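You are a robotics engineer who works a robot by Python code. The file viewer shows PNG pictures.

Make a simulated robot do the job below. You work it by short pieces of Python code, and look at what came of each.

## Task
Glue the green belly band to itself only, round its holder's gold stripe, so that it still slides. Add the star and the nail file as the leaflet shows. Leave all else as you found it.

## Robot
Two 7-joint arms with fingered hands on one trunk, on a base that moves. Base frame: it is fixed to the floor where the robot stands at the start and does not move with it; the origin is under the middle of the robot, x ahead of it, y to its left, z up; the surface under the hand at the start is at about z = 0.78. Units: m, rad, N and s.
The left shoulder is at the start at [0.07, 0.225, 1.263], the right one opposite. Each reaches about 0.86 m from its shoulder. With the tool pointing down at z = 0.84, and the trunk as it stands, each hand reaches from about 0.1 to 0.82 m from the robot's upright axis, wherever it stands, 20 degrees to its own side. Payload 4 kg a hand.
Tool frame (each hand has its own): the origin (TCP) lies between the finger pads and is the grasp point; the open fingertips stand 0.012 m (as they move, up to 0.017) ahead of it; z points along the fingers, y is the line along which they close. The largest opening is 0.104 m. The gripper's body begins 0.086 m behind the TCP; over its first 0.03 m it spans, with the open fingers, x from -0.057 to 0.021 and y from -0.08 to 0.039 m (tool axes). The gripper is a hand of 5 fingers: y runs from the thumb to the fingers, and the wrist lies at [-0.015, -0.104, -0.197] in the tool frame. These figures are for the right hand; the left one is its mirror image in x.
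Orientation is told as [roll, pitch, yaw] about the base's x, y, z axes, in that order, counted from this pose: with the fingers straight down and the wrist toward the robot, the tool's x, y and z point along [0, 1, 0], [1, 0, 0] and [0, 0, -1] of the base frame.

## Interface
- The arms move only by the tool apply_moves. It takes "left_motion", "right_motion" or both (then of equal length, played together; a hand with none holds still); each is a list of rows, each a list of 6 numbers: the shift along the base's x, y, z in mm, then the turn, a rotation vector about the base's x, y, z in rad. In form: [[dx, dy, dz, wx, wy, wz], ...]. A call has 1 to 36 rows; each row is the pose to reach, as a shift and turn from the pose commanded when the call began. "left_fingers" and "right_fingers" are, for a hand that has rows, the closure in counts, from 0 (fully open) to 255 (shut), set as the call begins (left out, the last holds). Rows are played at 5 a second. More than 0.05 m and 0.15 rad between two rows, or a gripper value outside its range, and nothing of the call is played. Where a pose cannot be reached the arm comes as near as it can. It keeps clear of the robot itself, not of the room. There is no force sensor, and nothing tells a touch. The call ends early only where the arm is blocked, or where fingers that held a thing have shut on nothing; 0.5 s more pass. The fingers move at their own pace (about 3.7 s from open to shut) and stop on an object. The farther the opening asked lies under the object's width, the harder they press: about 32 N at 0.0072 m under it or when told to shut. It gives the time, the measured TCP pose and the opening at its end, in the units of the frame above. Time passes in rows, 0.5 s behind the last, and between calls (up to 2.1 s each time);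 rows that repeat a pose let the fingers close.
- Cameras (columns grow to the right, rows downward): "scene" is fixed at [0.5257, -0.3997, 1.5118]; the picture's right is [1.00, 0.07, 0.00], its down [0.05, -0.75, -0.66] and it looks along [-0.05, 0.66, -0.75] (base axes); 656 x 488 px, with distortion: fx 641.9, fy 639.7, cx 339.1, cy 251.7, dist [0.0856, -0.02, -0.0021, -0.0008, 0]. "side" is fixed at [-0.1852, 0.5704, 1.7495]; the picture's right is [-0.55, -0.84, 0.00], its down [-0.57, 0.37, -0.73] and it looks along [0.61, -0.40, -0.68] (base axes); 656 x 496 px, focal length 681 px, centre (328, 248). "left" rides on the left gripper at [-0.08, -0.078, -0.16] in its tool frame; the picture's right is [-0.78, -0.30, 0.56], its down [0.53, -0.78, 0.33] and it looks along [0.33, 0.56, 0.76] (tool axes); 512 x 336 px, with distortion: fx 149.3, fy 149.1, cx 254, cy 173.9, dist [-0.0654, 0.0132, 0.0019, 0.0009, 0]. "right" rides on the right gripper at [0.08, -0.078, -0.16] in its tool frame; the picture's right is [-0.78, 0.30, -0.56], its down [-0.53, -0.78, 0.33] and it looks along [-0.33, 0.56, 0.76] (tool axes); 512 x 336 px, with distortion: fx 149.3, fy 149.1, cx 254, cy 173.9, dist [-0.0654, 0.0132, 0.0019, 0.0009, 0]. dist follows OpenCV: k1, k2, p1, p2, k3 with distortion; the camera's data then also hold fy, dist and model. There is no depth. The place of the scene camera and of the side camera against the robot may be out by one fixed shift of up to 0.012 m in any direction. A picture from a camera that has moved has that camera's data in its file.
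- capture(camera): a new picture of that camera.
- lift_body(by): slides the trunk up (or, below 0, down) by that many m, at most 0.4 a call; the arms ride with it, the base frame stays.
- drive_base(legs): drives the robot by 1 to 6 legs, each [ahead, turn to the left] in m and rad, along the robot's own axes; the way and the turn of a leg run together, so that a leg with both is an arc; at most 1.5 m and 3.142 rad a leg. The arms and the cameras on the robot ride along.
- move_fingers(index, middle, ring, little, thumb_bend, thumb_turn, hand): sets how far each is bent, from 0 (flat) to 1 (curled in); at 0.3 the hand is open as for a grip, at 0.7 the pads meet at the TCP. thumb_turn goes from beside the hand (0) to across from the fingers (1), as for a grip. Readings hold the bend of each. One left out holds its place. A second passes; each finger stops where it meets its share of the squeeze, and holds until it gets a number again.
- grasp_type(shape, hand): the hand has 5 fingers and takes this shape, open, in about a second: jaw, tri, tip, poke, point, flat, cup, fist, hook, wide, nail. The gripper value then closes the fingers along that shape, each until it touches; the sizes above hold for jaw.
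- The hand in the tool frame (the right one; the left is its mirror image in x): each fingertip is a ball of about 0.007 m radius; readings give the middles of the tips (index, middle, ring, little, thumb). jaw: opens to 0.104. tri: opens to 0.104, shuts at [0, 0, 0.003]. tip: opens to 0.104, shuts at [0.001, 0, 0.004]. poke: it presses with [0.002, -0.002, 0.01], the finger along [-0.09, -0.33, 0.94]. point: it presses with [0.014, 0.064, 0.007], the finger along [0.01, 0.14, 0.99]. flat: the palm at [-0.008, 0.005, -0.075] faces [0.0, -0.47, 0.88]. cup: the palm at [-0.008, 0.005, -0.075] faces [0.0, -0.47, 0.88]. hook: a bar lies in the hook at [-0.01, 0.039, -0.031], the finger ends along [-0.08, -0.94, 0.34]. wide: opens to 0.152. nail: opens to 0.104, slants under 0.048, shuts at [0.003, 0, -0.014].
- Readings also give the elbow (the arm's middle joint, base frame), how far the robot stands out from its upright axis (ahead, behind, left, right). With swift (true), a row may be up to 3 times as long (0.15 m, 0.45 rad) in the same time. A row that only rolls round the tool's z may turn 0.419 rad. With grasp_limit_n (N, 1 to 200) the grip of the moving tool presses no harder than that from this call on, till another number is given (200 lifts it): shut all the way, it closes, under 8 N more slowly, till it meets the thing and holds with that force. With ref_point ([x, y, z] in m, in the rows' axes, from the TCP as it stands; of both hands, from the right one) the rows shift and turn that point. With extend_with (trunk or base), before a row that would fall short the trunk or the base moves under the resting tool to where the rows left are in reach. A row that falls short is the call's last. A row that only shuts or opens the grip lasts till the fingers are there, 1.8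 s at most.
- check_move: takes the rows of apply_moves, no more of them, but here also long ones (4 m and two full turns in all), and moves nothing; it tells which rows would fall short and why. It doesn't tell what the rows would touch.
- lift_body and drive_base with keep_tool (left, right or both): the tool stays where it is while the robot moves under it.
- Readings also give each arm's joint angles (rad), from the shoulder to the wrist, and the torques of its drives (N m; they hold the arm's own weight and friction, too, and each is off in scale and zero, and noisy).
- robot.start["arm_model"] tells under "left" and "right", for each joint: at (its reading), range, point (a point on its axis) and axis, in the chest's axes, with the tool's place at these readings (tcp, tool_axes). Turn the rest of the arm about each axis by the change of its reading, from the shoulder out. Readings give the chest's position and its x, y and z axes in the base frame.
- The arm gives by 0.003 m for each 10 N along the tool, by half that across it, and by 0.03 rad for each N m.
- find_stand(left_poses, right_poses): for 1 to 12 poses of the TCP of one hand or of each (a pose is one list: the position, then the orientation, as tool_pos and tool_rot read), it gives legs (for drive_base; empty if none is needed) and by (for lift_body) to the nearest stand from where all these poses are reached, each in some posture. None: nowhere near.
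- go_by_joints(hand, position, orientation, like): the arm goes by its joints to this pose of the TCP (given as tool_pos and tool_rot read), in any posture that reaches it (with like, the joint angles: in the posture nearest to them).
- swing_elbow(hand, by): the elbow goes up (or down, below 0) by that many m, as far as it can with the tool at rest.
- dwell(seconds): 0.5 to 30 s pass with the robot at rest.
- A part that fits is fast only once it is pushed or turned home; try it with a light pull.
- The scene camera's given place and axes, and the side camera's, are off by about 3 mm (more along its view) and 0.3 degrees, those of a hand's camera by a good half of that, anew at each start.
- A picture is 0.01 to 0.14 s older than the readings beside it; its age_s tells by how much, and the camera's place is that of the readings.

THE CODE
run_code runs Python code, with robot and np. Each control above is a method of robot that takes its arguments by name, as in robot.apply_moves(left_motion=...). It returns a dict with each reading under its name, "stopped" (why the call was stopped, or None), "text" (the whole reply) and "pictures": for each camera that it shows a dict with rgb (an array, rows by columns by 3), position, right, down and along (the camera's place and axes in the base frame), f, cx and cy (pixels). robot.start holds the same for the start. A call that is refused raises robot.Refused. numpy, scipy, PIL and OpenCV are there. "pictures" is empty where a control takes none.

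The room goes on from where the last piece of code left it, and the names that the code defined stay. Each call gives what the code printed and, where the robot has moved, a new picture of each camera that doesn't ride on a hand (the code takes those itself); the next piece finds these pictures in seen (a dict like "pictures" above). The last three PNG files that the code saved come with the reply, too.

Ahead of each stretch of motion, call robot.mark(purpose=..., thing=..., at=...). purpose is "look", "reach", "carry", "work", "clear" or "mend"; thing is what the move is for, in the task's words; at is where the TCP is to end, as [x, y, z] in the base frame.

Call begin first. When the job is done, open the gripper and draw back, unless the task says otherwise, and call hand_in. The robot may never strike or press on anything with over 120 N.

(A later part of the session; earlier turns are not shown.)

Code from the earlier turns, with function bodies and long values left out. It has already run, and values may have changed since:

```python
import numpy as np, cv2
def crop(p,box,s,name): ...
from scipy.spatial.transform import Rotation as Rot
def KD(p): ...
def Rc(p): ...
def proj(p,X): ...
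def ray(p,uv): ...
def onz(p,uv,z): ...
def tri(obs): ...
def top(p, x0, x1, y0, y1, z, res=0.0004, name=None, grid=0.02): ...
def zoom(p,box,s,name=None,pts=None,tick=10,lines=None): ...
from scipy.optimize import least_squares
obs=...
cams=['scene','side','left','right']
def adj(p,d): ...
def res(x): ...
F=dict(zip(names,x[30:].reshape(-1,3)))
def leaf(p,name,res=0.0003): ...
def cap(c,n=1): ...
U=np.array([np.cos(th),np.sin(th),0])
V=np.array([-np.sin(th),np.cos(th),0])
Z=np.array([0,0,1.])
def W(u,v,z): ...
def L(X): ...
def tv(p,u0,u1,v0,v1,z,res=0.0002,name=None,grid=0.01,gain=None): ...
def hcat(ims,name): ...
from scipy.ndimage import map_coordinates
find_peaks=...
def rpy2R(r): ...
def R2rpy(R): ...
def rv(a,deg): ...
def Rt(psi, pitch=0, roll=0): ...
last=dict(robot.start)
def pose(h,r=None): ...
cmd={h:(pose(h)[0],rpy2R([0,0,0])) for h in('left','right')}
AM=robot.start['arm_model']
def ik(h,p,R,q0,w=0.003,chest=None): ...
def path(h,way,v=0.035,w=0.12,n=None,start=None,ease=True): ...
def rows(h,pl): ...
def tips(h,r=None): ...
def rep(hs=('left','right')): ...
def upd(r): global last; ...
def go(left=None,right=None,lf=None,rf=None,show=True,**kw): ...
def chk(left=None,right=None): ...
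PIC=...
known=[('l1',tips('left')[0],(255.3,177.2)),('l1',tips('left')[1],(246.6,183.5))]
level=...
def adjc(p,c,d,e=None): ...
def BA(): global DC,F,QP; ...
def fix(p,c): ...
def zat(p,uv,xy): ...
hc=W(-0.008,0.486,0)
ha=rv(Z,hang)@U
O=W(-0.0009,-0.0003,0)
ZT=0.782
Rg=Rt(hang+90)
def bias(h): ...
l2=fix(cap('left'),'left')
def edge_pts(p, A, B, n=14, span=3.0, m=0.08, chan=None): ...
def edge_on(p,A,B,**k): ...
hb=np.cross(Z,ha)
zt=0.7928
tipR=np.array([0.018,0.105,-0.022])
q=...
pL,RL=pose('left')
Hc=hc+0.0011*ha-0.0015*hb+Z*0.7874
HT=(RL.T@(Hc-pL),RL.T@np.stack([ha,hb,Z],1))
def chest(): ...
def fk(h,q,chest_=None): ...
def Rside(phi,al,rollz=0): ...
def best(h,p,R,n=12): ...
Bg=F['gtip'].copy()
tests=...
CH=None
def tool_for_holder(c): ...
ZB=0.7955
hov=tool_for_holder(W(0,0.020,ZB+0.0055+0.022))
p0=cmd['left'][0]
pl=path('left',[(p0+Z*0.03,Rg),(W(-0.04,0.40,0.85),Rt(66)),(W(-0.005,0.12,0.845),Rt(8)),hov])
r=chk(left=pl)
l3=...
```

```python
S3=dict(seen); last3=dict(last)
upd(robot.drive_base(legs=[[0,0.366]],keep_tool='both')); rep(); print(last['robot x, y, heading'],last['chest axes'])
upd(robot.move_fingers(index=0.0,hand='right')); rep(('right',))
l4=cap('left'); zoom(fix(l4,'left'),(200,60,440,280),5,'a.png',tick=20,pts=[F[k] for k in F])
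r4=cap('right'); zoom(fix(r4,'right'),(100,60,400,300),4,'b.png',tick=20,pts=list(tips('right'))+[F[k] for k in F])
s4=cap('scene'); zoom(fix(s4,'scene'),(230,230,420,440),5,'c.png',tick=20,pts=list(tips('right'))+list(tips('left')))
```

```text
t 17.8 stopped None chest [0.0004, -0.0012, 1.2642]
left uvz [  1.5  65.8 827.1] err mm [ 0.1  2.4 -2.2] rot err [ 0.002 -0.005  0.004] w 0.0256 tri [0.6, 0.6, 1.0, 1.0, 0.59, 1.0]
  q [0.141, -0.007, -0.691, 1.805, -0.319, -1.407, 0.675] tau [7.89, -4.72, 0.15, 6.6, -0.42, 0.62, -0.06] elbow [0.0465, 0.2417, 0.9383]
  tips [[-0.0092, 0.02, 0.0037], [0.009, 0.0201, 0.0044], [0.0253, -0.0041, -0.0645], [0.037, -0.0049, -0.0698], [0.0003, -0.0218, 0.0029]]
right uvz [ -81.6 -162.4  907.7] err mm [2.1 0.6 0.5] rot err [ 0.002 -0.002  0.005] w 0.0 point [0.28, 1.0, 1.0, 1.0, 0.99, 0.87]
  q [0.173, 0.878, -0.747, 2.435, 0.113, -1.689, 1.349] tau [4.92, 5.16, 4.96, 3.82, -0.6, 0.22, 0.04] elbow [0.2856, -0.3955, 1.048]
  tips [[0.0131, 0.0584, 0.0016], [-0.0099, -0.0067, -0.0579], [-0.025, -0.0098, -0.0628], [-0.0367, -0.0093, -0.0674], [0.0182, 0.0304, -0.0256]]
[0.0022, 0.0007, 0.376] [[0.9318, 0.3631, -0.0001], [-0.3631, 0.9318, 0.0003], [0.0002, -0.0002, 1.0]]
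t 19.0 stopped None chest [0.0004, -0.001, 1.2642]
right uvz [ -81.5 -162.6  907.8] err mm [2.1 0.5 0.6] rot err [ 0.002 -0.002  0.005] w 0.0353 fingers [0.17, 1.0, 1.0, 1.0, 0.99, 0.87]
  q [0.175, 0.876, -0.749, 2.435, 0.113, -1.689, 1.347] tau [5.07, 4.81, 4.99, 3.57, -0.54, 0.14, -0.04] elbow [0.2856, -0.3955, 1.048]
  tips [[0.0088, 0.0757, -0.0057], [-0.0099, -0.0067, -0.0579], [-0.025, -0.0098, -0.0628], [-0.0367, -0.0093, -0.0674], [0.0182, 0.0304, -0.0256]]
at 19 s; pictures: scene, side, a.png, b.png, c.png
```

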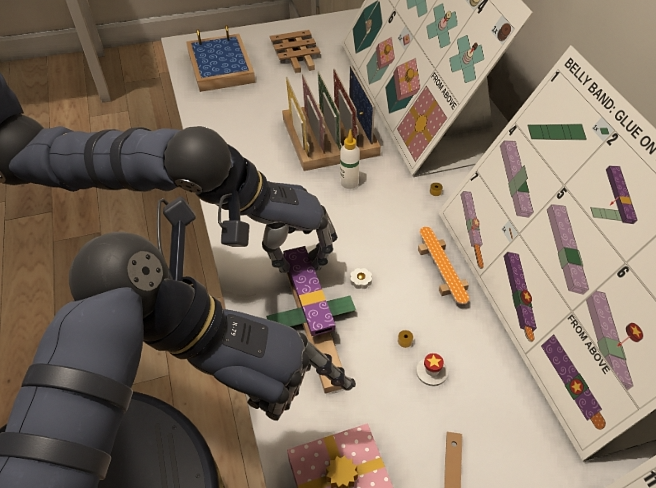

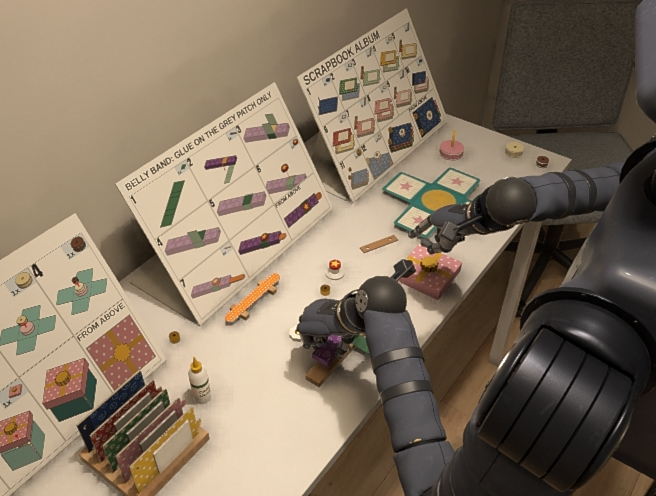

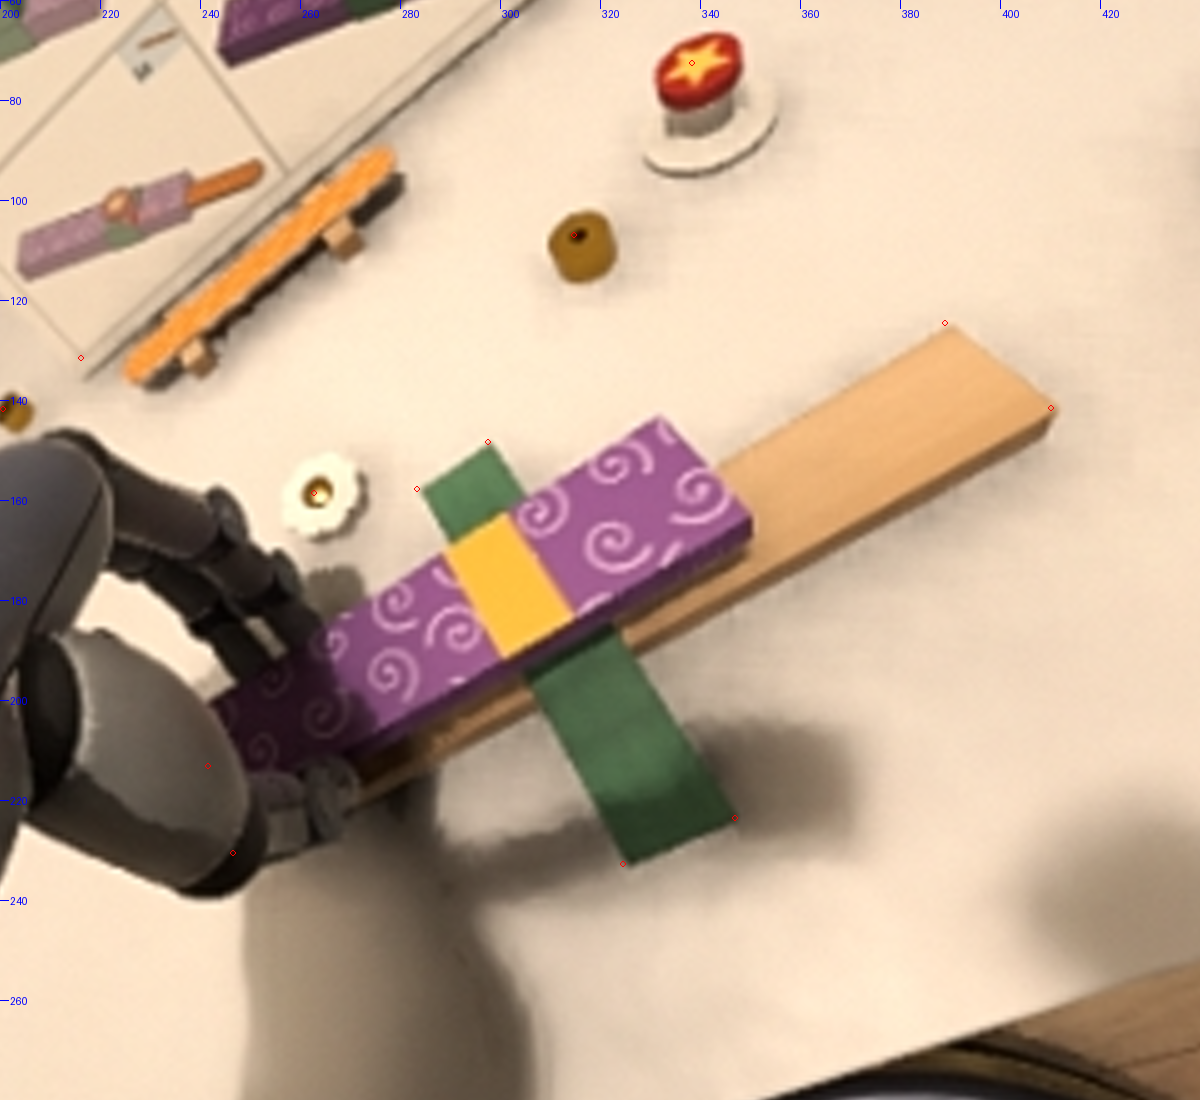

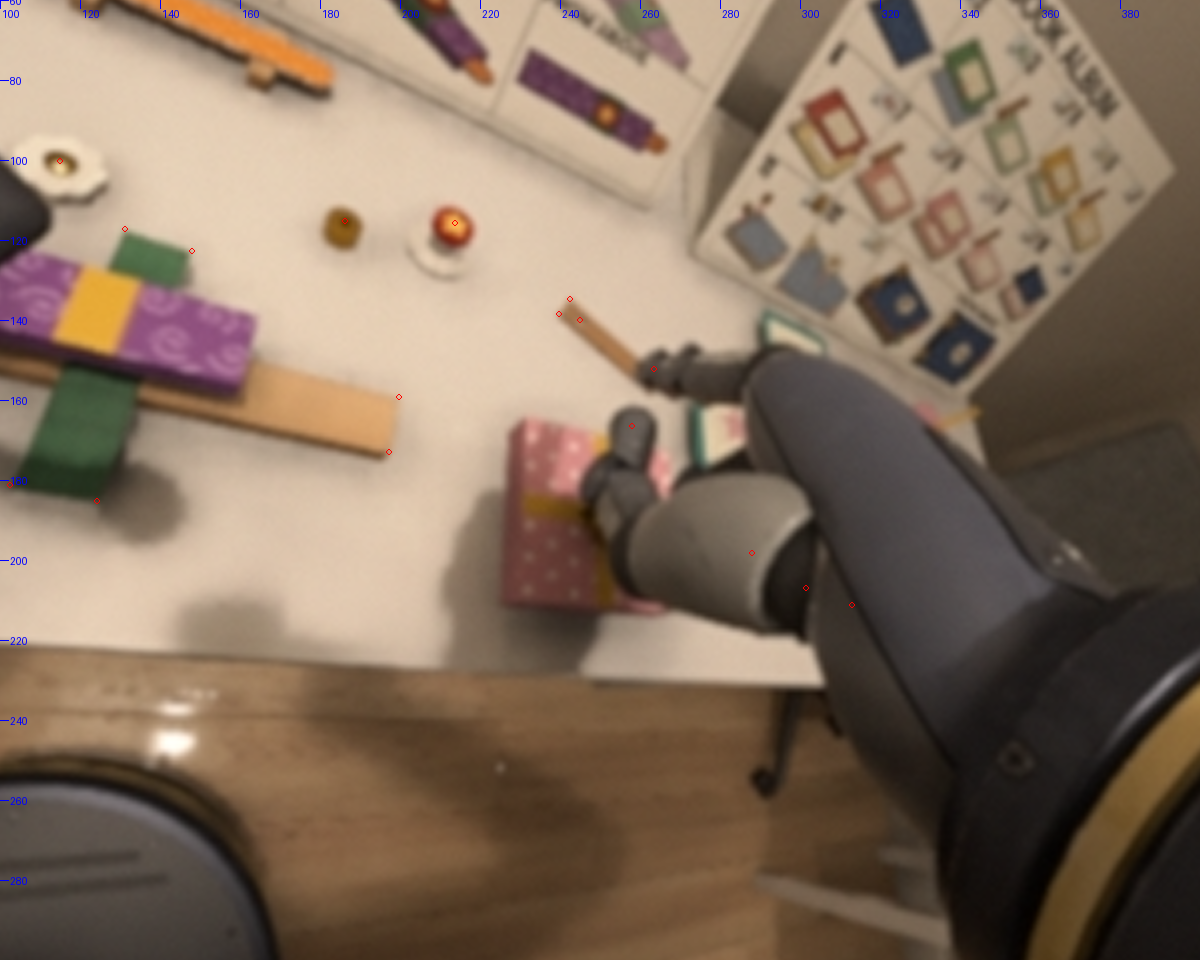

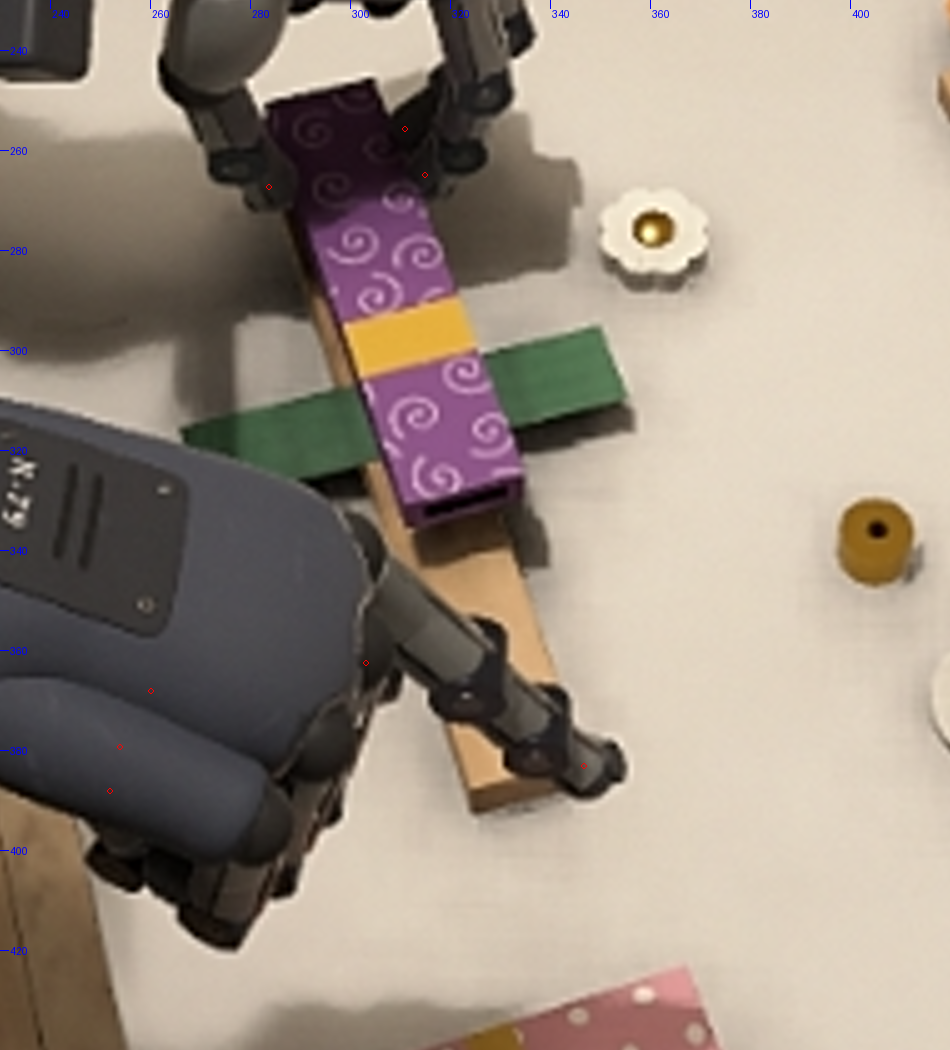

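```python
PIC.update(l3=(l3,'left'),l4=(l4,'left'),r4=(r4,'right'))
def add(k,d):
    for n,uv in d.items(): obs.setdefault(n,{})[k]=uv
add('l3',dict(bFL=(282.2,158.8),bFR=(296.0,149.2),bNL=(323.4,233.6),bNR=(345.4,224.2),sRF=(386.4,125.8),sRN=(407.8,142.4),star=(336.4,73.6),bead=(313.2,108.0),flower=(261.6,159.4),sRNb=(405.8,146.4)))
add('l4',dict(bFL=(284.0,158.0),bFR=(298.2,148.6),bNL=(325.6,233.2),bNR=(347.8,223.8),sRF=(389.8,124.8),sRN=(411.4,141.6),star=(339.2,72.8),bead=(315.6,107.0),flower=(263.6,158.4),sRNb=(409.2,146.0),
  oF=(332.2,143.0),oN=(350.4,162.8),oNb=(350.8,167.6),kFR=(300.8,162.4),kFL=(288.6,170.2),kNL=(301.0,191.8),kNR=(315.2,183.6)))
add('scene',dict(oF=(334.8,325.6),oN=(311.2,331.0),oNb=(311.6,336.0),kFR=(325.6,299.8),kFL=(321.4,289.0),kNL=(298.4,294.2),kNR=(302.0,305.2),sRN=(323.9,387.6),sRNb=(324.2,392.8)))
add('r4',dict(oF=(164.5,139.0),oN=(160.8,156.5),kFR=(135.3,129.8),kFL=(121.8,125.8),kNL=(113,145.5),kNR=(128.3,148.8),bFL=(131.3,117.6),bFR=(148.0,123.0),sRF=(199.8,159.3),star=(213.5,116.0),bead=(186.2,115.4),flower=(115.0,100.8)))
level+=[['oF','oN'],['kFR','kFL','kNL','kNR'],['sRNb','hFRb']]
import inspect
def BA(sp=0.0007,sr=0.002):
    global F,DC,QP
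    names=list(obs); hp=[k for k in PIC if PIC[k][1] in('left','right')]
    X0=np.array([tri([(PIC[c][0],uv) for c,uv in obs[n].items()])[0] for n in names]); m=30+6*len(hp)
    def un(x):
        d=x[6:30].reshape(4,6).copy(); d[:2,:3]+=x[:6].reshape(2,3); e=dict(zip(hp,x[30:m].reshape(-1,6)))
        D=dict(zip(cams,d)); return D,{k:adjc(p,c,D[c],e.get(k)) for k,(p,c) in PIC.items()},dict(zip(names,x[m:].reshape(-1,3)))
    def res(x):
        D,Qs,X=un(x); d=x[6:30].reshape(4,6); r=list(x[:6]/0.007)
        for i in range(4):
            s=1 if i<2 else 0.55; r+=list(d[i,:3]/(0.002*s))+list(d[i,3:]/(0.004*s))
        r+=list((x[30:m].reshape(-1,6)/([sp]*3+[sr]*3)).ravel())
        for k in PIC:
            ns=[n for n in names if k in obs[n]]
            if ns: r+=list(((proj(Qs[k],[X[n] for n in ns])-[obs[n][k] for n in ns])/0.3).ravel())
        for k,Xk,uv in known: r+=list((proj(adjc(*PIC[k],D[PIC[k][1]]),Xk)-uv)/0.6)
        for gk in level:
            z=np.array([X[n][2] for n in gk]); r+=list((z-z.mean())/0.0002)
        return np.array(r)
    sol=least_squares(res,np.concatenate([np.zeros(m),X0.ravel()]),x_scale=0.001)
    DC,QP,F=un(sol.x); print(sol.cost*2,len(sol.fun)-len(sol.x))
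    for c in DC: print(c,DC[c])
    for k,e in zip(hp,sol.x[30:m].reshape(-1,6)): print(k,e)
BA()
for n in F: print(n,np.round(L(F[n])*1000,1))
def creases(p,z,v0=-0.009,v1=0.009,u0=-0.065,u1=0.065):
    us=np.arange(u0,u1,0.0001); A,B=np.meshgrid(us,np.linspace(v0,v1,40),indexing='ij'); uv=proj(p,O+A[...,None]*U+B[...,None]*V+z*Z)
    g=map_coordinates(p['rgb'][...,1].astype(float),[uv[...,1],uv[...,0]],order=3).mean(1)
    pk,pr=find_peaks(-g,prominence=2.5); return np.round(us[pk]*1000,1)
for k in('scene','side','left','right','l3','l4'): print(k,creases(QP[k],F['bFL'][2],-0.005))
```

```text
131.46765799315133 198
scene [ 0.0016 -0.0061 -0.0087  0.0001 -0.0018  0.0008]
side [-0.0013 -0.0015  0.0021 -0.0018  0.0036  0.0059]
left [-0.0001  0.     -0.0003 -0.0012 -0.0006 -0.0006]
right [ 0.0007  0.0006 -0.0001 -0.0038  0.001   0.0005]
left [-0.0005  0.0001 -0.0002  0.0003  0.0014  0.0009]
right [-0.0003 -0.0005  0.0001 -0.0014  0.0011 -0.0005]
l1 [ 0.0004 -0.0001  0.0003  0.     -0.0005  0.0002]
l3 [ 0.0001  0.0006 -0.      0.0009 -0.0002  0.0001]
l4 [ 0.0001 -0.0002 -0.0001 -0.0002 -0.      0.0002]
r4 [ 0.0002  0.0001  0.      0.0001  0.0008 -0.0019]
bFL [ 59.6  11.9 793.7]
bFR [ 59.5 -13.8 793.6]
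bNL [-59.4  12.2 793.6]
bNR [-60.1 -13.7 793.6]
sLN [-14.2 114.1 792.6]
sLF [ 15.1 114.4 792.7]
sRF [  15.3 -115.7  792.7]
sRN [ -14.5 -115.6  792.7]
flower [ 86.1  44.3 789. ]
star [ 125.7 -126.2  805.4]
bead [110.1 -72.2 791.3]
bead2 [260.5 185.4 791.3]
gtip [132.1 247.4 889.7]
lc [248.1 127.8 790.3]
h1 [ 113.1 -224.   781.6]
c1 [ 111.1 -207.8  781.5]
c2 [ 127.2 -215.4  781.4]
hFR [ 60.5 462.3 791.7]
hFL [ 64.4 494.4 791.8]
hNL [-74.7 510.8 791.7]
hNR [-78.4 480.1 791.7]
hNRb [-78.8 477.9 781.2]
hFRb [ 60.5 461.7 781.2]
gFL [ 23.6 499.4 791.7]
gNL [  5.7 501.5 791.6]
gNR [  1.6 469.2 791.7]
gFR [ 20.1 467.1 791.7]
sRNb [ -14.2 -116.5  781.3]
oF [ 19.7 -48.8 821.5]
oN [-12.  -49.6 821.6]
oNb [-12.1 -49.  809.9]
kFR [ 19.1  -7.5 824.4]
kFL [ 18.8  10.1 824.5]
kNL [-13.8   9.9 824.5]
kNR [-13.6  -8.2 824.4]
scene [-58.6 -31.5 -16.6  17.4  30.9  58. ]
side [-61.8 -58.4 -31.3 -16.2  17.7  32.1  57.3]
left [-58.2 -31.9 -16.7  17.5  31.1  56.4]
right [-57.9 -31.9 -17.1  17.1  31.6]
l3 [-58.5 -50.8 -31.3 -15.8  -9.4  -4.5   3.4  38.3  57.4]
l4 [-58.7 -31.  -15.7  -8.7  -3.7  30.1  38.8  57.4]
at 19 s; pictures: none, as the robot has not moved
```

```python
print(L(onz(QP['scene'],(282.8,250.4),0.8268))*1000,L(onz(QP['scene'],(305,245.6),0.8268))*1000)
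def fitbox(pics,c0,R0_,dims,edges,free_dims=False,it=2,span=2.0):
    # edges: per picture, list of (A,B) in units of half sizes
    c=c0.copy();R=R0_.copy();dims=np.array(dims,float)
    for _ in range(it):
        E=[]
        for p,es in zip(pics,edges):
            for A,B in es:
                A=np.array(A,float);B=np.array(B,float)
                for t,q,n in edge_pts(p,c+R@(A*dims/2),c+R@(B*dims/2),n=12,span=span): E.append((p,A+(B-A)*t,q,n))
        def f(x):
            Rr=Rot.from_rotvec(x[3:6]).as_matrix()@R; d=dims+x[6:]
            return np.concatenate([[(proj(p,c+x[:3]+Rr@(a*d/2))-q)@n/0.25 for p,a,q,n in E],x[:3]/0.005,x[3:6]/0.05,x[6:]/(0.001 if free_dims else 1e-5)])
        s=least_squares(f,np.zeros(9),loss='soft_l1',x_scale=0.001); x=s.x
        c=c+x[:3];R=Rot.from_rotvec(x[3:6]).as_matrix()@R;dims=dims+x[6:]
    print('rms px',np.sqrt(np.mean(s.fun**2))*0.25,len(E)); return c,R,dims
RH=np.stack([-V,U,Z],1)
def show_h(c,R,d):
    print('centre',np.round(L(c)*1000,1),'dims',d*1000,'rot deg about U,V,Z',np.degrees(Rot.from_matrix(R@RH.T).as_rotvec()@np.stack([U,V,Z],1)))
s4f=fix(s4,'scene')
g1,g2=11/70,29/70
stripe=[((g1,-1,1),(g1,1,1)),((g2,-1,1),(g2,1,1))]
Es=[((-0.3,1,1),(0.1,1,1)),((0.1,1,1),(1,1,1)),((-1,-1,1),(-1,1,1)),((-0.3,-1,1),(1,-1,1)),((1,-1,1),(1,1,1)),((-1,1,1),(-0.85,1,1))]+stripe
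El=[((-0.2,1,1),(1,1,1)),((-0.2,-1,1),(1,-1,1)),((1,-1,1),(1,1,1)),((0.6,-1,-1),(1,-1,-1))]+stripe
Er=[((0,1,1),(1,1,1)),((0,-1,1),(1,-1,1)),((1,-1,1),(1,1,1))]+stripe
c,R,d=fitbox([s4f,QP['l4'],QP['r4']],W(0.0025,0.021,0.819),rv(U,2)@RH,[0.14,0.032,0.0115],[Es,El,Er],True); show_h(c,R,d); Hfit=(c,R,d)
r=robot.check_move(right_motion=[[0,0,0,0,0,0]]); print(r['text'],r.keys())
```

```text
[-15.0455  90.7789 826.8   ] [ 17.1204  90.591  826.8   ]
rms px 0.26210964274735793 228
centre [  2.3  21.8 813.1] dims [141.0204  32.2928  21.9352] rot deg about U,V,Z [ 1.3544 -0.1541  1.2087]
every row is in reach
right fingertips at the last pose, as now bent (base frame): [[0.51, -0.066, 0.913], [0.427, -0.086, 0.964], [0.424, -0.101, 0.969], [0.425, -0.113, 0.973], [0.465, -0.057, 0.932]] dict_keys(['stopped', 'text', 'every row is in reach', 'right fingertips at the last pose, as now bent (base frame)', 'pictures'])
at 19 s; pictures: scene, side
```

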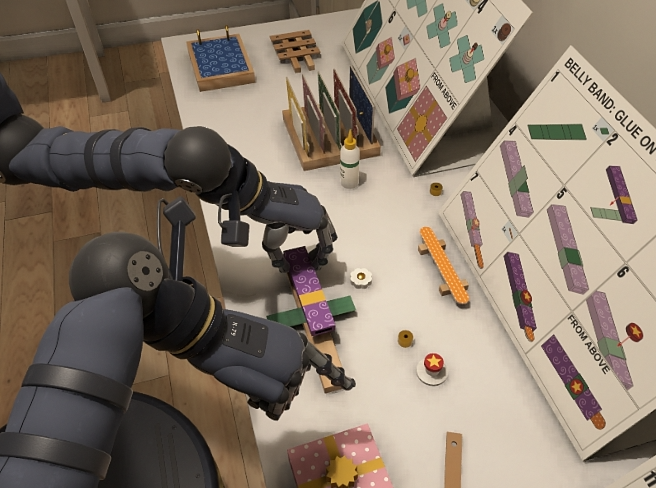

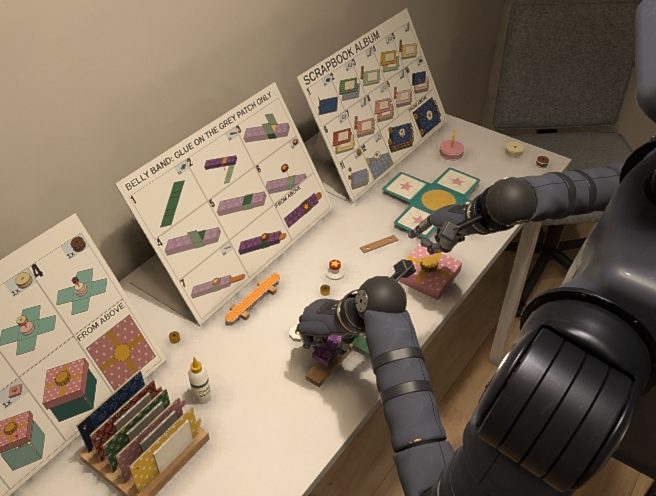

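```python
for h in cmd: cmd[h]=pose(h)
ZT=0.7808; ZB=0.7936
def moved(h,c_from,c_to,dR):
    p,R=cmd[h]; return c_to+dR@(p-c_from),dR@R
tgt=moved('left',W(0.0023,0.0218,0.8241),W(0.0003,0.0192,0.8082),rv(U,-0.9)@rv(Z,-1.2))
tipR=np.array([0.012,0.105,-0.022])
def tp(u,v,z,R): return W(u,v,z)-R@tipR,R
pr=path('right',[tp(-0.082,-0.025,0.835,Rt(55,17))])
pl=path('left',[tgt],n=len(pr))
r=chk(left=pl,right=pr)
if r['every row is in reach'] or 'fall short' not in r['text']:
    robot.mark(purpose='carry',thing='holder',at=list(map(float,tgt[0]-0.004*Z)))
    go(left=pl,right=pr)
    l5=fix(cap('left'),'left'); r5=fix(cap('right'),'right'); s5=fix(cap('scene'),'scene')
    zoom(l5,(200,60,512,336),4,'a.png',tick=20,pts=[F[k] for k in F]+list(tips('right')))
    zoom(r5,(100,40,400,280),4,'b.png',tick=20,pts=list(tips('right'))+[F[k] for k in F])
    zoom(s5,(170,230,400,440),5,'c.png',tick=20,pts=list(tips('right'))+list(tips('left')))
```

```text
every row is in reach
left fingertips at the last pose, as now bent (base frame): [[0.454, 0.162, 0.808], [0.447, 0.179, 0.807], [0.419, 0.188, 0.876], [0.414, 0.199, 0.881], [0.411, 0.155, 0.808]]
right fingertips at the last pose, as now bent (base frame): [[0.379, 0.021, 0.827], [0.382, -0.046, 0.901], [0.397, -0.051, 0.906], [0.409, -0.052, 0.91], [0.362, -0.013, 0.859]]
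t 22.1 stopped None chest [0.0004, -0.001, 1.2637]
left uvz [  2.   63.4 811.4] err mm [1.5 0.3 0.9] rot err [0.001 0.005 0.005] w 0.0258 tri [0.6, 0.61, 1.0, 1.0, 0.59, 1.0]
  q [0.239, 0.12, -0.836, 1.77, -0.204, -1.391, 0.848] tau [8.27, -3.97, 1.19, 6.44, -0.55, 0.51, -0.04] elbow [0.0598, 0.2905, 0.9458]
  tips [[-0.0092, 0.02, 0.0037], [0.0095, 0.0193, 0.0046], [0.0253, -0.0041, -0.0645], [0.037, -0.0049, -0.0698], [-0.001, -0.0223, 0.0032]]
right uvz [-135.1 -119.1  844.2] err mm [-1.6  0.3 -0.5] rot err [-0.001 -0.003  0.002] w 0.0521 fingers [0.0, 1.0, 1.0, 1.0, 0.99, 0.87]
  q [0.407, 1.0, -1.014, 2.244, 0.791, -1.189, 0.14] tau [6.1, 4.79, 5.7, 3.39, 0.16, 0.39, -0.01] elbow [0.3262, -0.4016, 1.0891]
  tips [[0.0118, 0.0964, -0.0256], [-0.0099, -0.0067, -0.0579], [-0.025, -0.0098, -0.0628], [-0.0367, -0.0093, -0.0674], [0.0182, 0.0304, -0.0256]]
at 22 s; pictures: scene, side, a.png, b.png, c.png
```

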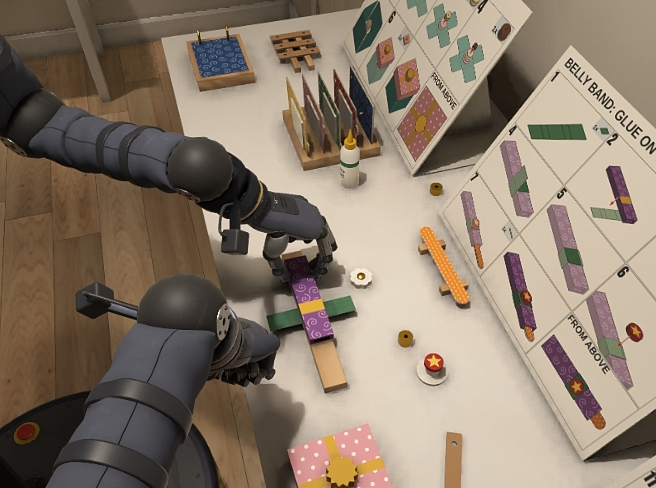

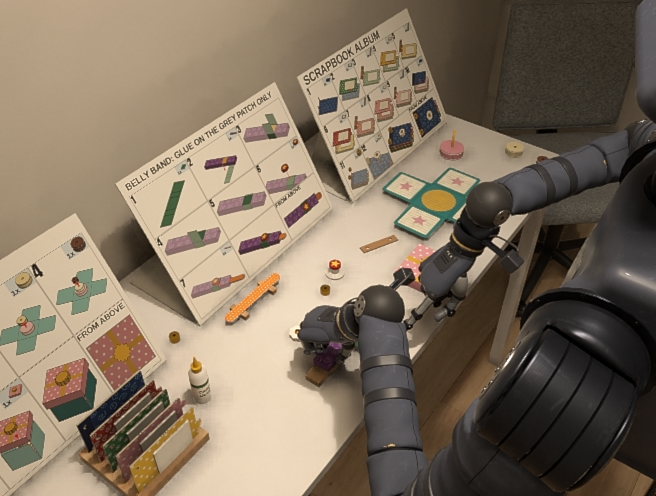

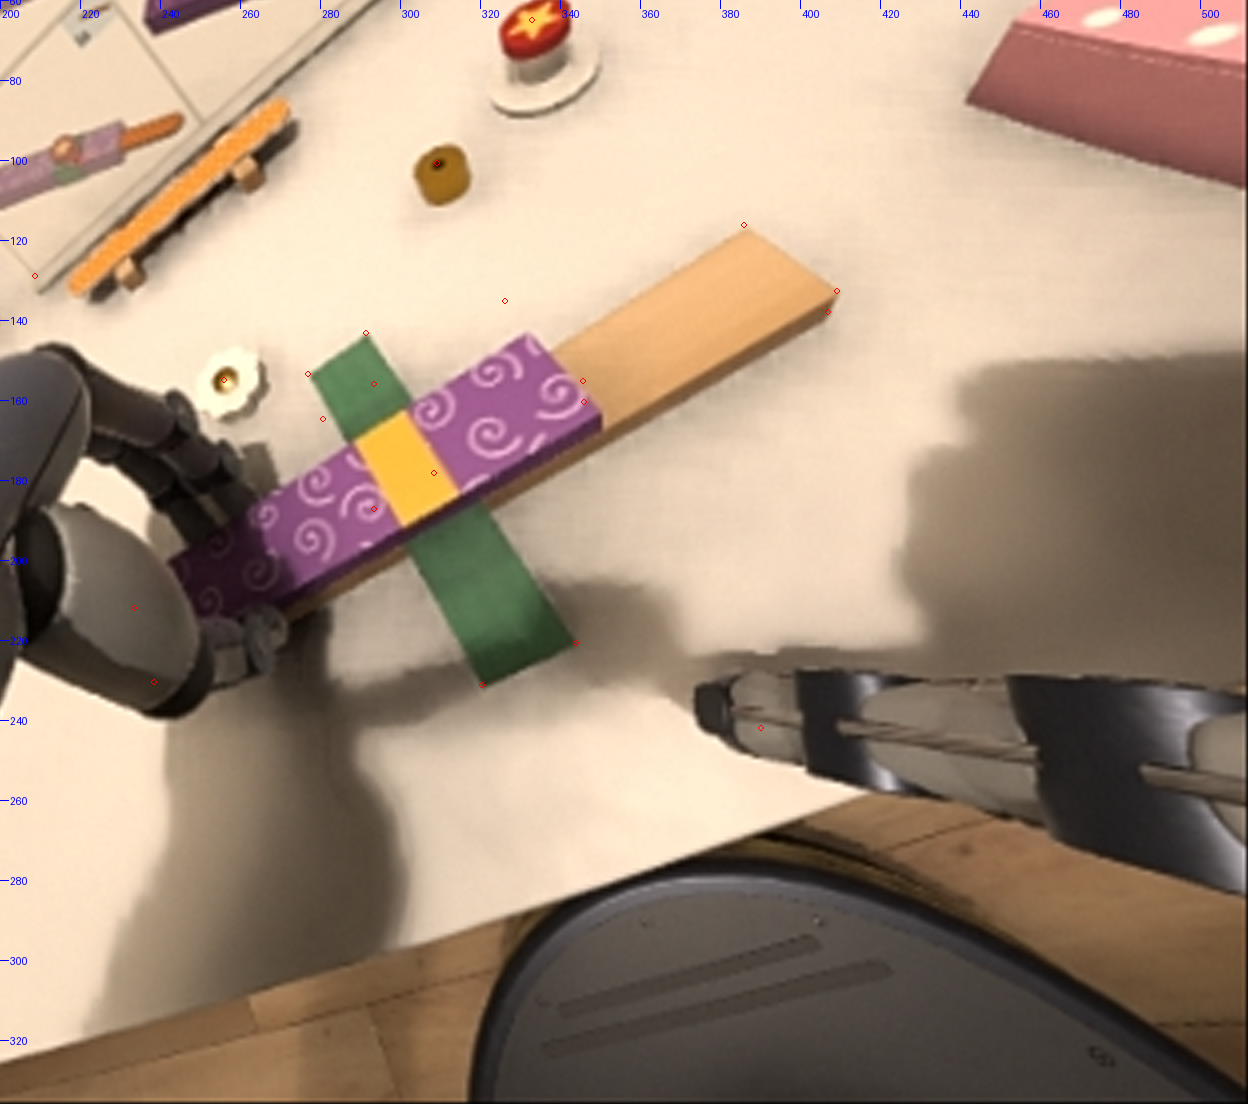

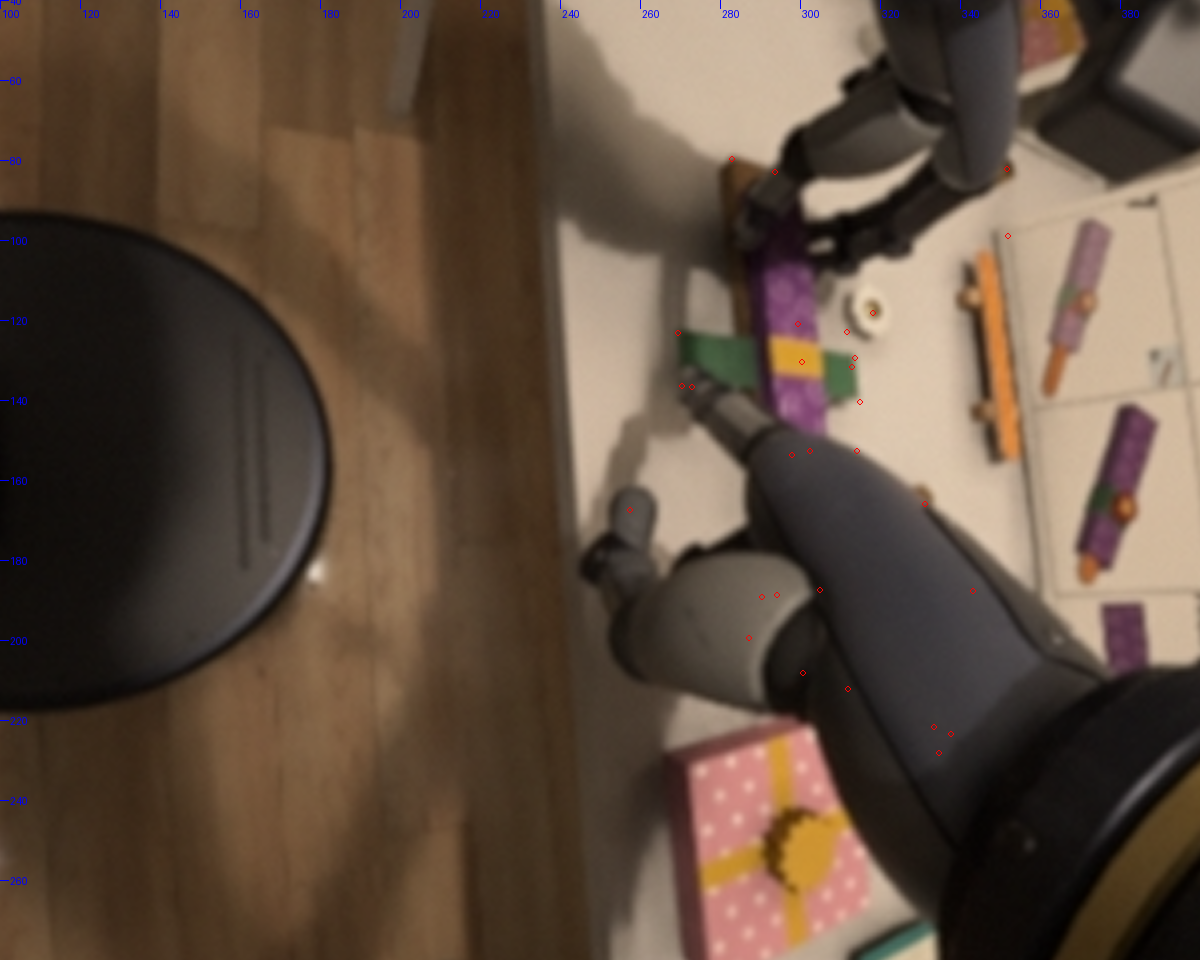

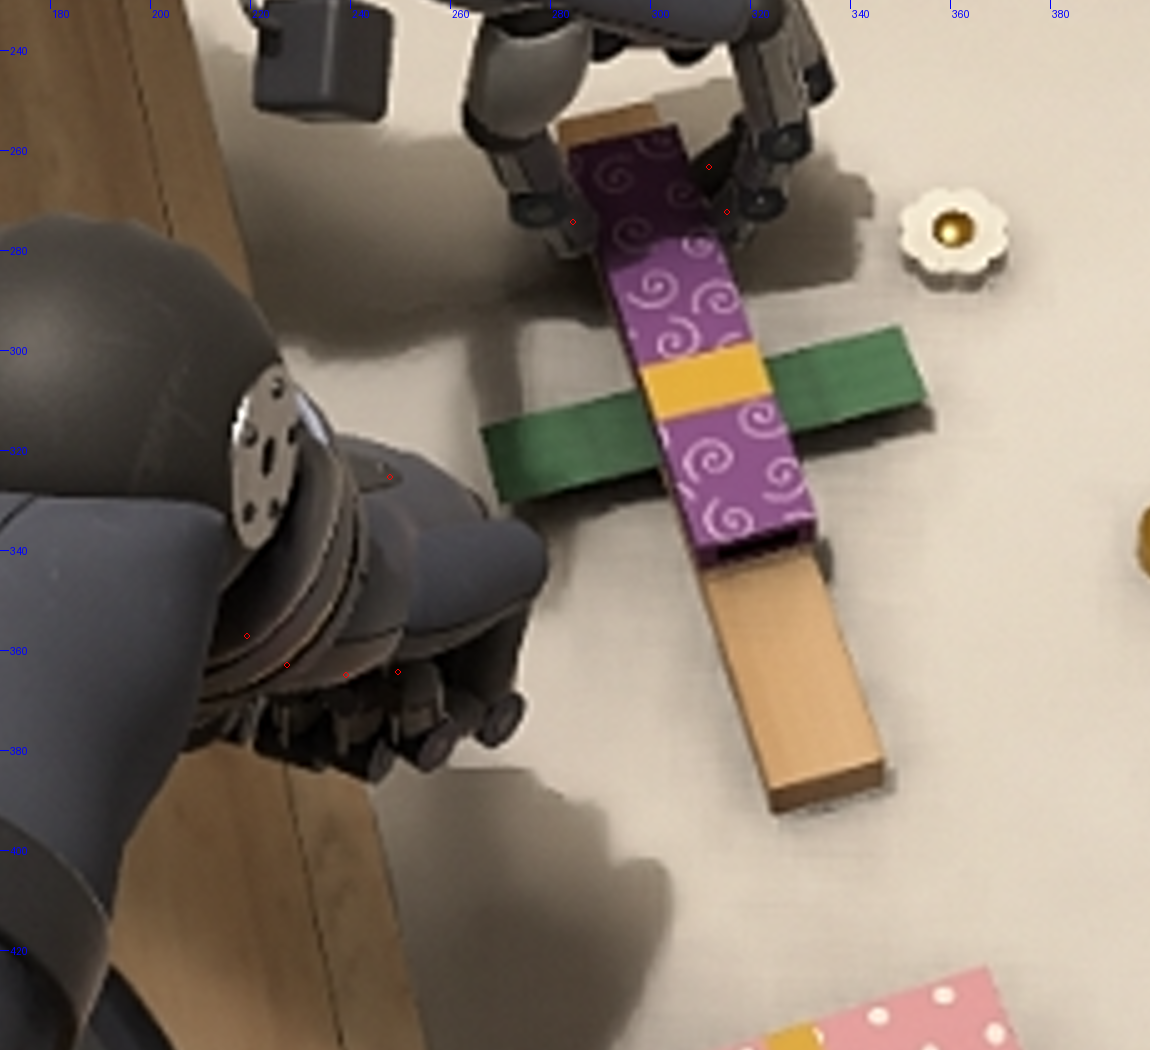

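```python
def reg(p,segs,span=2.5,pts=()):
    E=[(A+(B-A)*t,q,n) for A,B in segs for t,q,n in edge_pts(p,A,B,n=8,span=span)]
    def f(x):
        pp=adj(p,x); return np.concatenate([[(proj(pp,X)-q)@n/0.3 for X,q,n in E],x[:3]/0.001,x[3:]/0.002]+[(proj(pp,X)-q)/0.2 for X,q in pts])
    s=least_squares(f,np.zeros(6),loss='soft_l1',x_scale=0.001); print('reg',s.x,len(E),np.sqrt(np.mean(s.fun**2))); return adj(p,s.x)
def mixp(a,b,t): return F[a]+(F[b]-F[a])*t
segS=[(F['sRF'],F['sRN']),(F['sRF'],mixp('sRF','sLF',0.2)),(F['sRN'],mixp('sRN','sLN',0.2))]
segB=[(F['bFL'],F['bFR']),(F['bNL'],F['bNR']),(F['bFL'],mixp('bFL','bNL',0.2)),(F['bFR'],mixp('bFR','bNR',0.2)),(F['bNL'],mixp('bNL','bFL',0.3)),(F['bNR'],mixp('bNR','bFR',0.3))]
l5r=reg(l5,segS[:2]+segB); s5r=reg(s5,segS[1:]+segB[:3]+segB[4:5],span=1.5)
El=El[:3]+stripe
c,R,d=fitbox([s5r,l5r],W(0.001,0.0195,0.8035),rv(U,0.5)@RH,[0.14,0.032,0.0116],[Es,El],True); show_h(c,R,d); Hfit=(c,R,d)
print(creases(s5r,ZB),creases(l5r,ZB))
d5=fix(cap('side'),'side')
zoom(d5,(395,255,485,345),10,'a.png',pts=tips('right'))
zoom(l5r,(360,200,512,300),8,'b.png',pts=tips('right'))
zoom(s5r,(295,315,345,355),20,'c.png',tick=5)
print(L(tips('right'))*1000)
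```

```text
reg [ 0.0005  0.0003 -0.0005  0.0004 -0.0003 -0.0003] 64 0.30579986322974234
reg [-0.0006  0.     -0.0005 -0.0002  0.0018 -0.0038] 48 0.4570220791427757
rms px 0.21220322344962123 156
centre [  0.7  19.1 802.2] dims [140.465   32.2134  11.5752] rot deg about U,V,Z [0.8494 0.3662 0.0805]
[-62.7 -58.4 -14.7 -10.4  11.3  15.4  20.9  30.8  58.1] [-58.6 -11.8  20.3  27.1  57.3]
[[ -87.7511  -30.6318  840.4335]
 [-121.0474 -116.0685  901.554 ]
 [-109.5464 -125.9474  907.19  ]
 [ -98.914  -131.1323  911.4758]
 [-129.1272  -78.7215  859.7302]]
at 22 s; pictures: a.png, b.png, c.png
```

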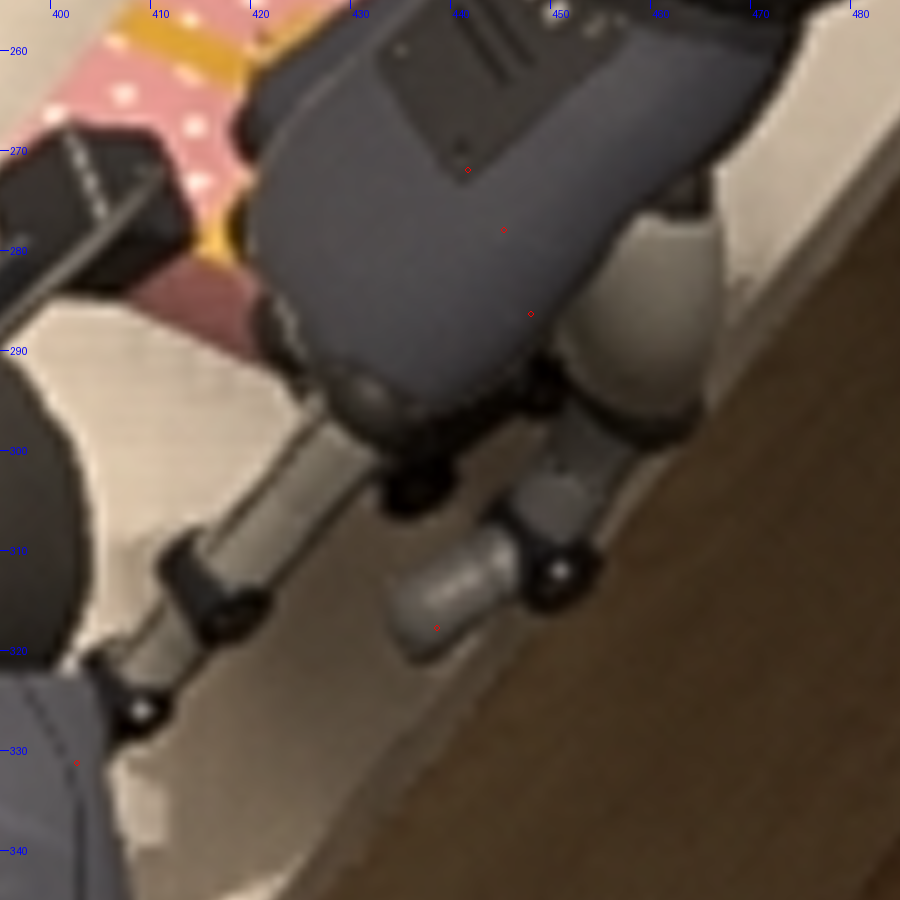

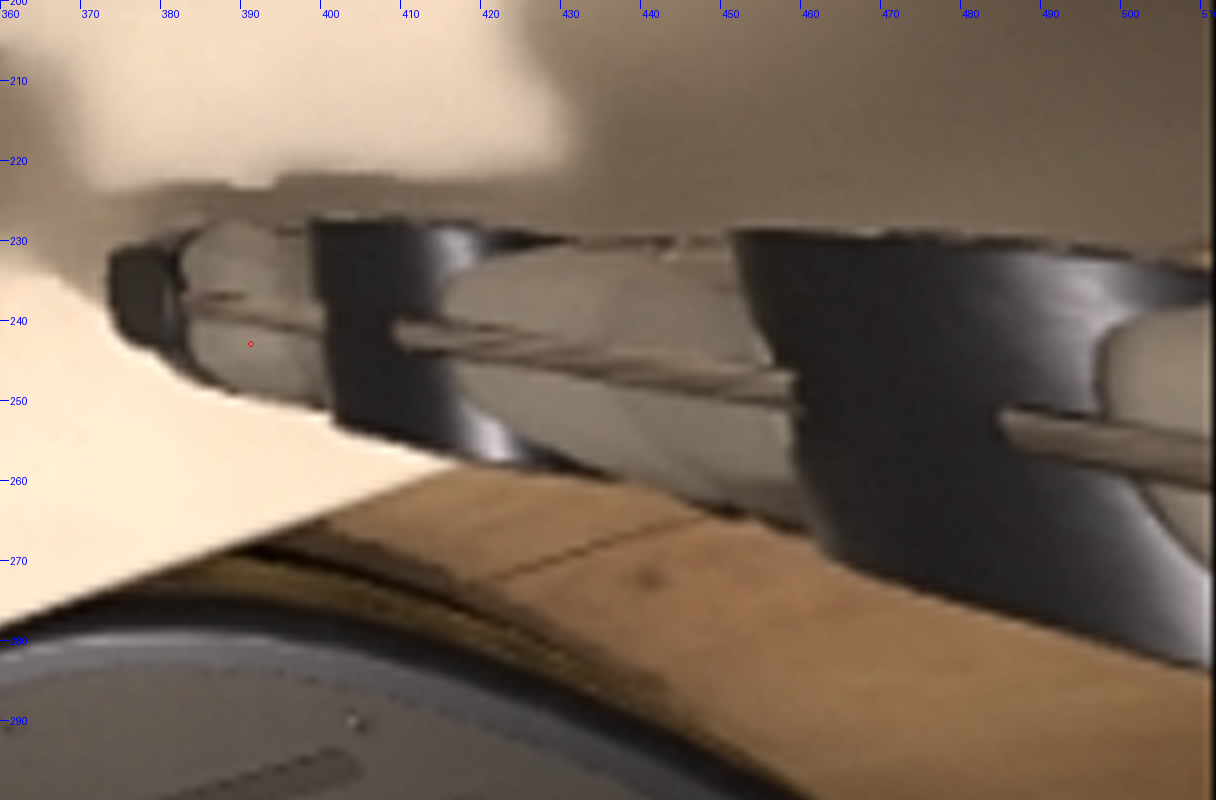

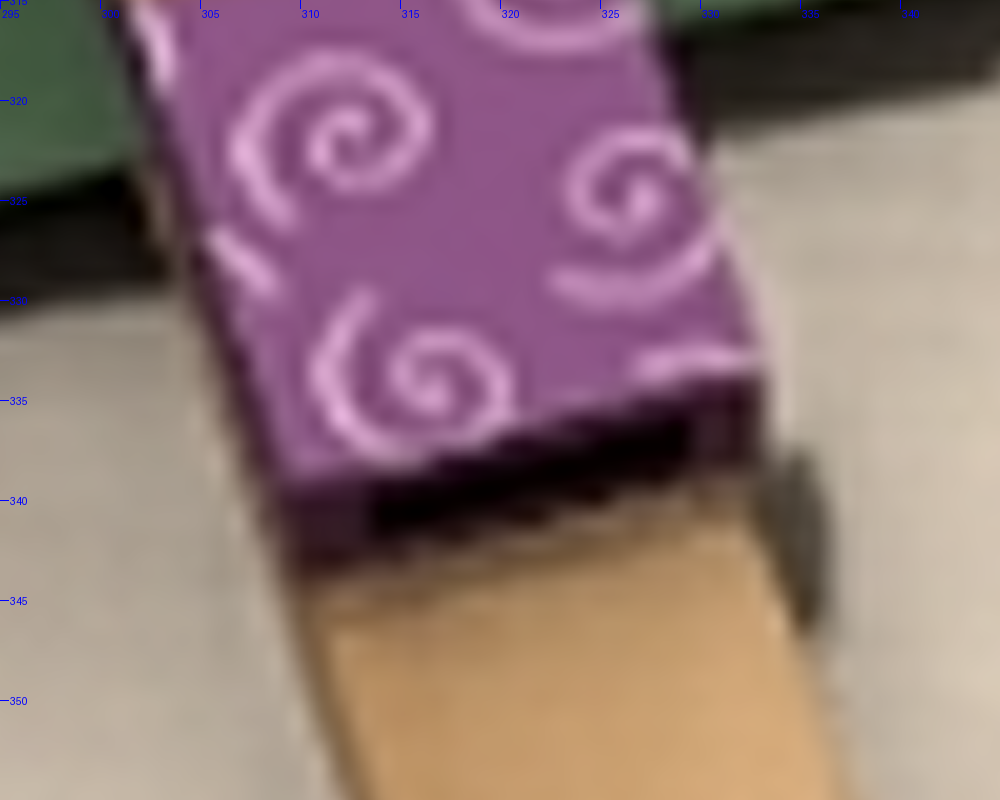

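```python
print([np.round(L(onz(l5r,(373.5,237),z))*1000,1) for z in(0.835,0.84,0.845)])
go(left=path('left',[(cmd['left'][0]-0.0040*Z-0.0003*U,cmd['left'][1])],n=3))
tipR=np.array(last['right_fingertips'][0]); print(tipR)
tipR=np.array([0.0115,0.0968,-0.0256])
robot.mark(purpose='reach',thing='belly band',at=list(map(float,tp(-0.066,-0.004,0.789,Rt(45,17))[0])))
go(right=path('right',[tp(-0.078,-0.012,0.80,Rt(47,17)),tp(-0.073,-0.005,0.7905,Rt(45,17))],v=0.012))
def look(n=''):
    global lc,rc,sc,dc
    lc=fix(cap('left'),'left'); rc=fix(cap('right'),'right'); sc=fix(cap('scene'),'scene'); dc=fix(cap('side'),'side')
look()
BP=[F[k] for k in('bFL','bFR','bNL','bNR','sRF','sRN','sLF','sLN','star','bead','flower')]
zoom(lc,(240,110,440,280),6,'a.png',tick=20,pts=BP+list(tips('right')))
zoom(rc,(220,70,360,200),7,'b.png',tick=20,pts=list(tips('right'))+BP)
zoom(sc,(220,250,400,400),6,'c.png',tick=20,pts=list(tips('right'))+list(tips('left')))
print(L(tips('right'))*1000)
```

```text
[array([-81.1, -24.4, 835. ]), array([-81., -24., 840.]), array([-80.8, -23.6, 845. ])]
t 23.0 stopped None chest [0.0003, -0.0011, 1.2637]
left uvz [ -0.5  62.1 807.9] err mm [-0.6 -1.1  1.4] rot err [0.001 0.005 0.005] w 0.0258 tri [0.6, 0.61, 1.0, 1.0, 0.59, 1.0]
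  q [0.236, 0.119, -0.84, 1.763, -0.211, -1.381, 0.852] tau [8.13, -3.99, 1.33, 6.15, -0.49, 0.6, -0.05] elbow [0.059, 0.2915, 0.9447]
  tips [[-0.0091, 0.0191, 0.0044], [0.0095, 0.0193, 0.0046], [0.0253, -0.0041, -0.0645], [0.037, -0.0049, -0.0698], [-0.001, -0.0223, 0.0032]]
[ 0.0118  0.0964 -0.0256]
t 25.0 stopped None chest [0.0003, -0.001, 1.2637]
right uvz [-136.5  -85.4  792.7] err mm [-0.9 -1.5 -1.6] rot err [-0.002 -0.002  0.006] w 0.0521 fingers [0.0, 1.0, 1.0, 1.0, 0.99, 0.87]
  q [0.314, 0.836, -1.052, 2.135, 0.552, -1.194, 0.337] tau [5.37, 3.49, 4.75, 3.82, -0.06, 0.52, 0.02] elbow [0.3078, -0.3735, 1.0426]
  tips [[0.0118, 0.0964, -0.0256], [-0.0099, -0.0067, -0.0579], [-0.025, -0.0098, -0.0628], [-0.0367, -0.0093, -0.0674], [0.0182, 0.0304, -0.0256]]
[[ -74.811    -6.234   788.8338]
 [-122.1172  -84.7152  850.0434]
 [-112.4611  -96.4031  855.6809]
 [-102.863  -103.3187  859.9649]
 [-123.7533  -46.5677  808.1937]]
at 25 s; pictures: scene, side, a.png, b.png, c.png
```

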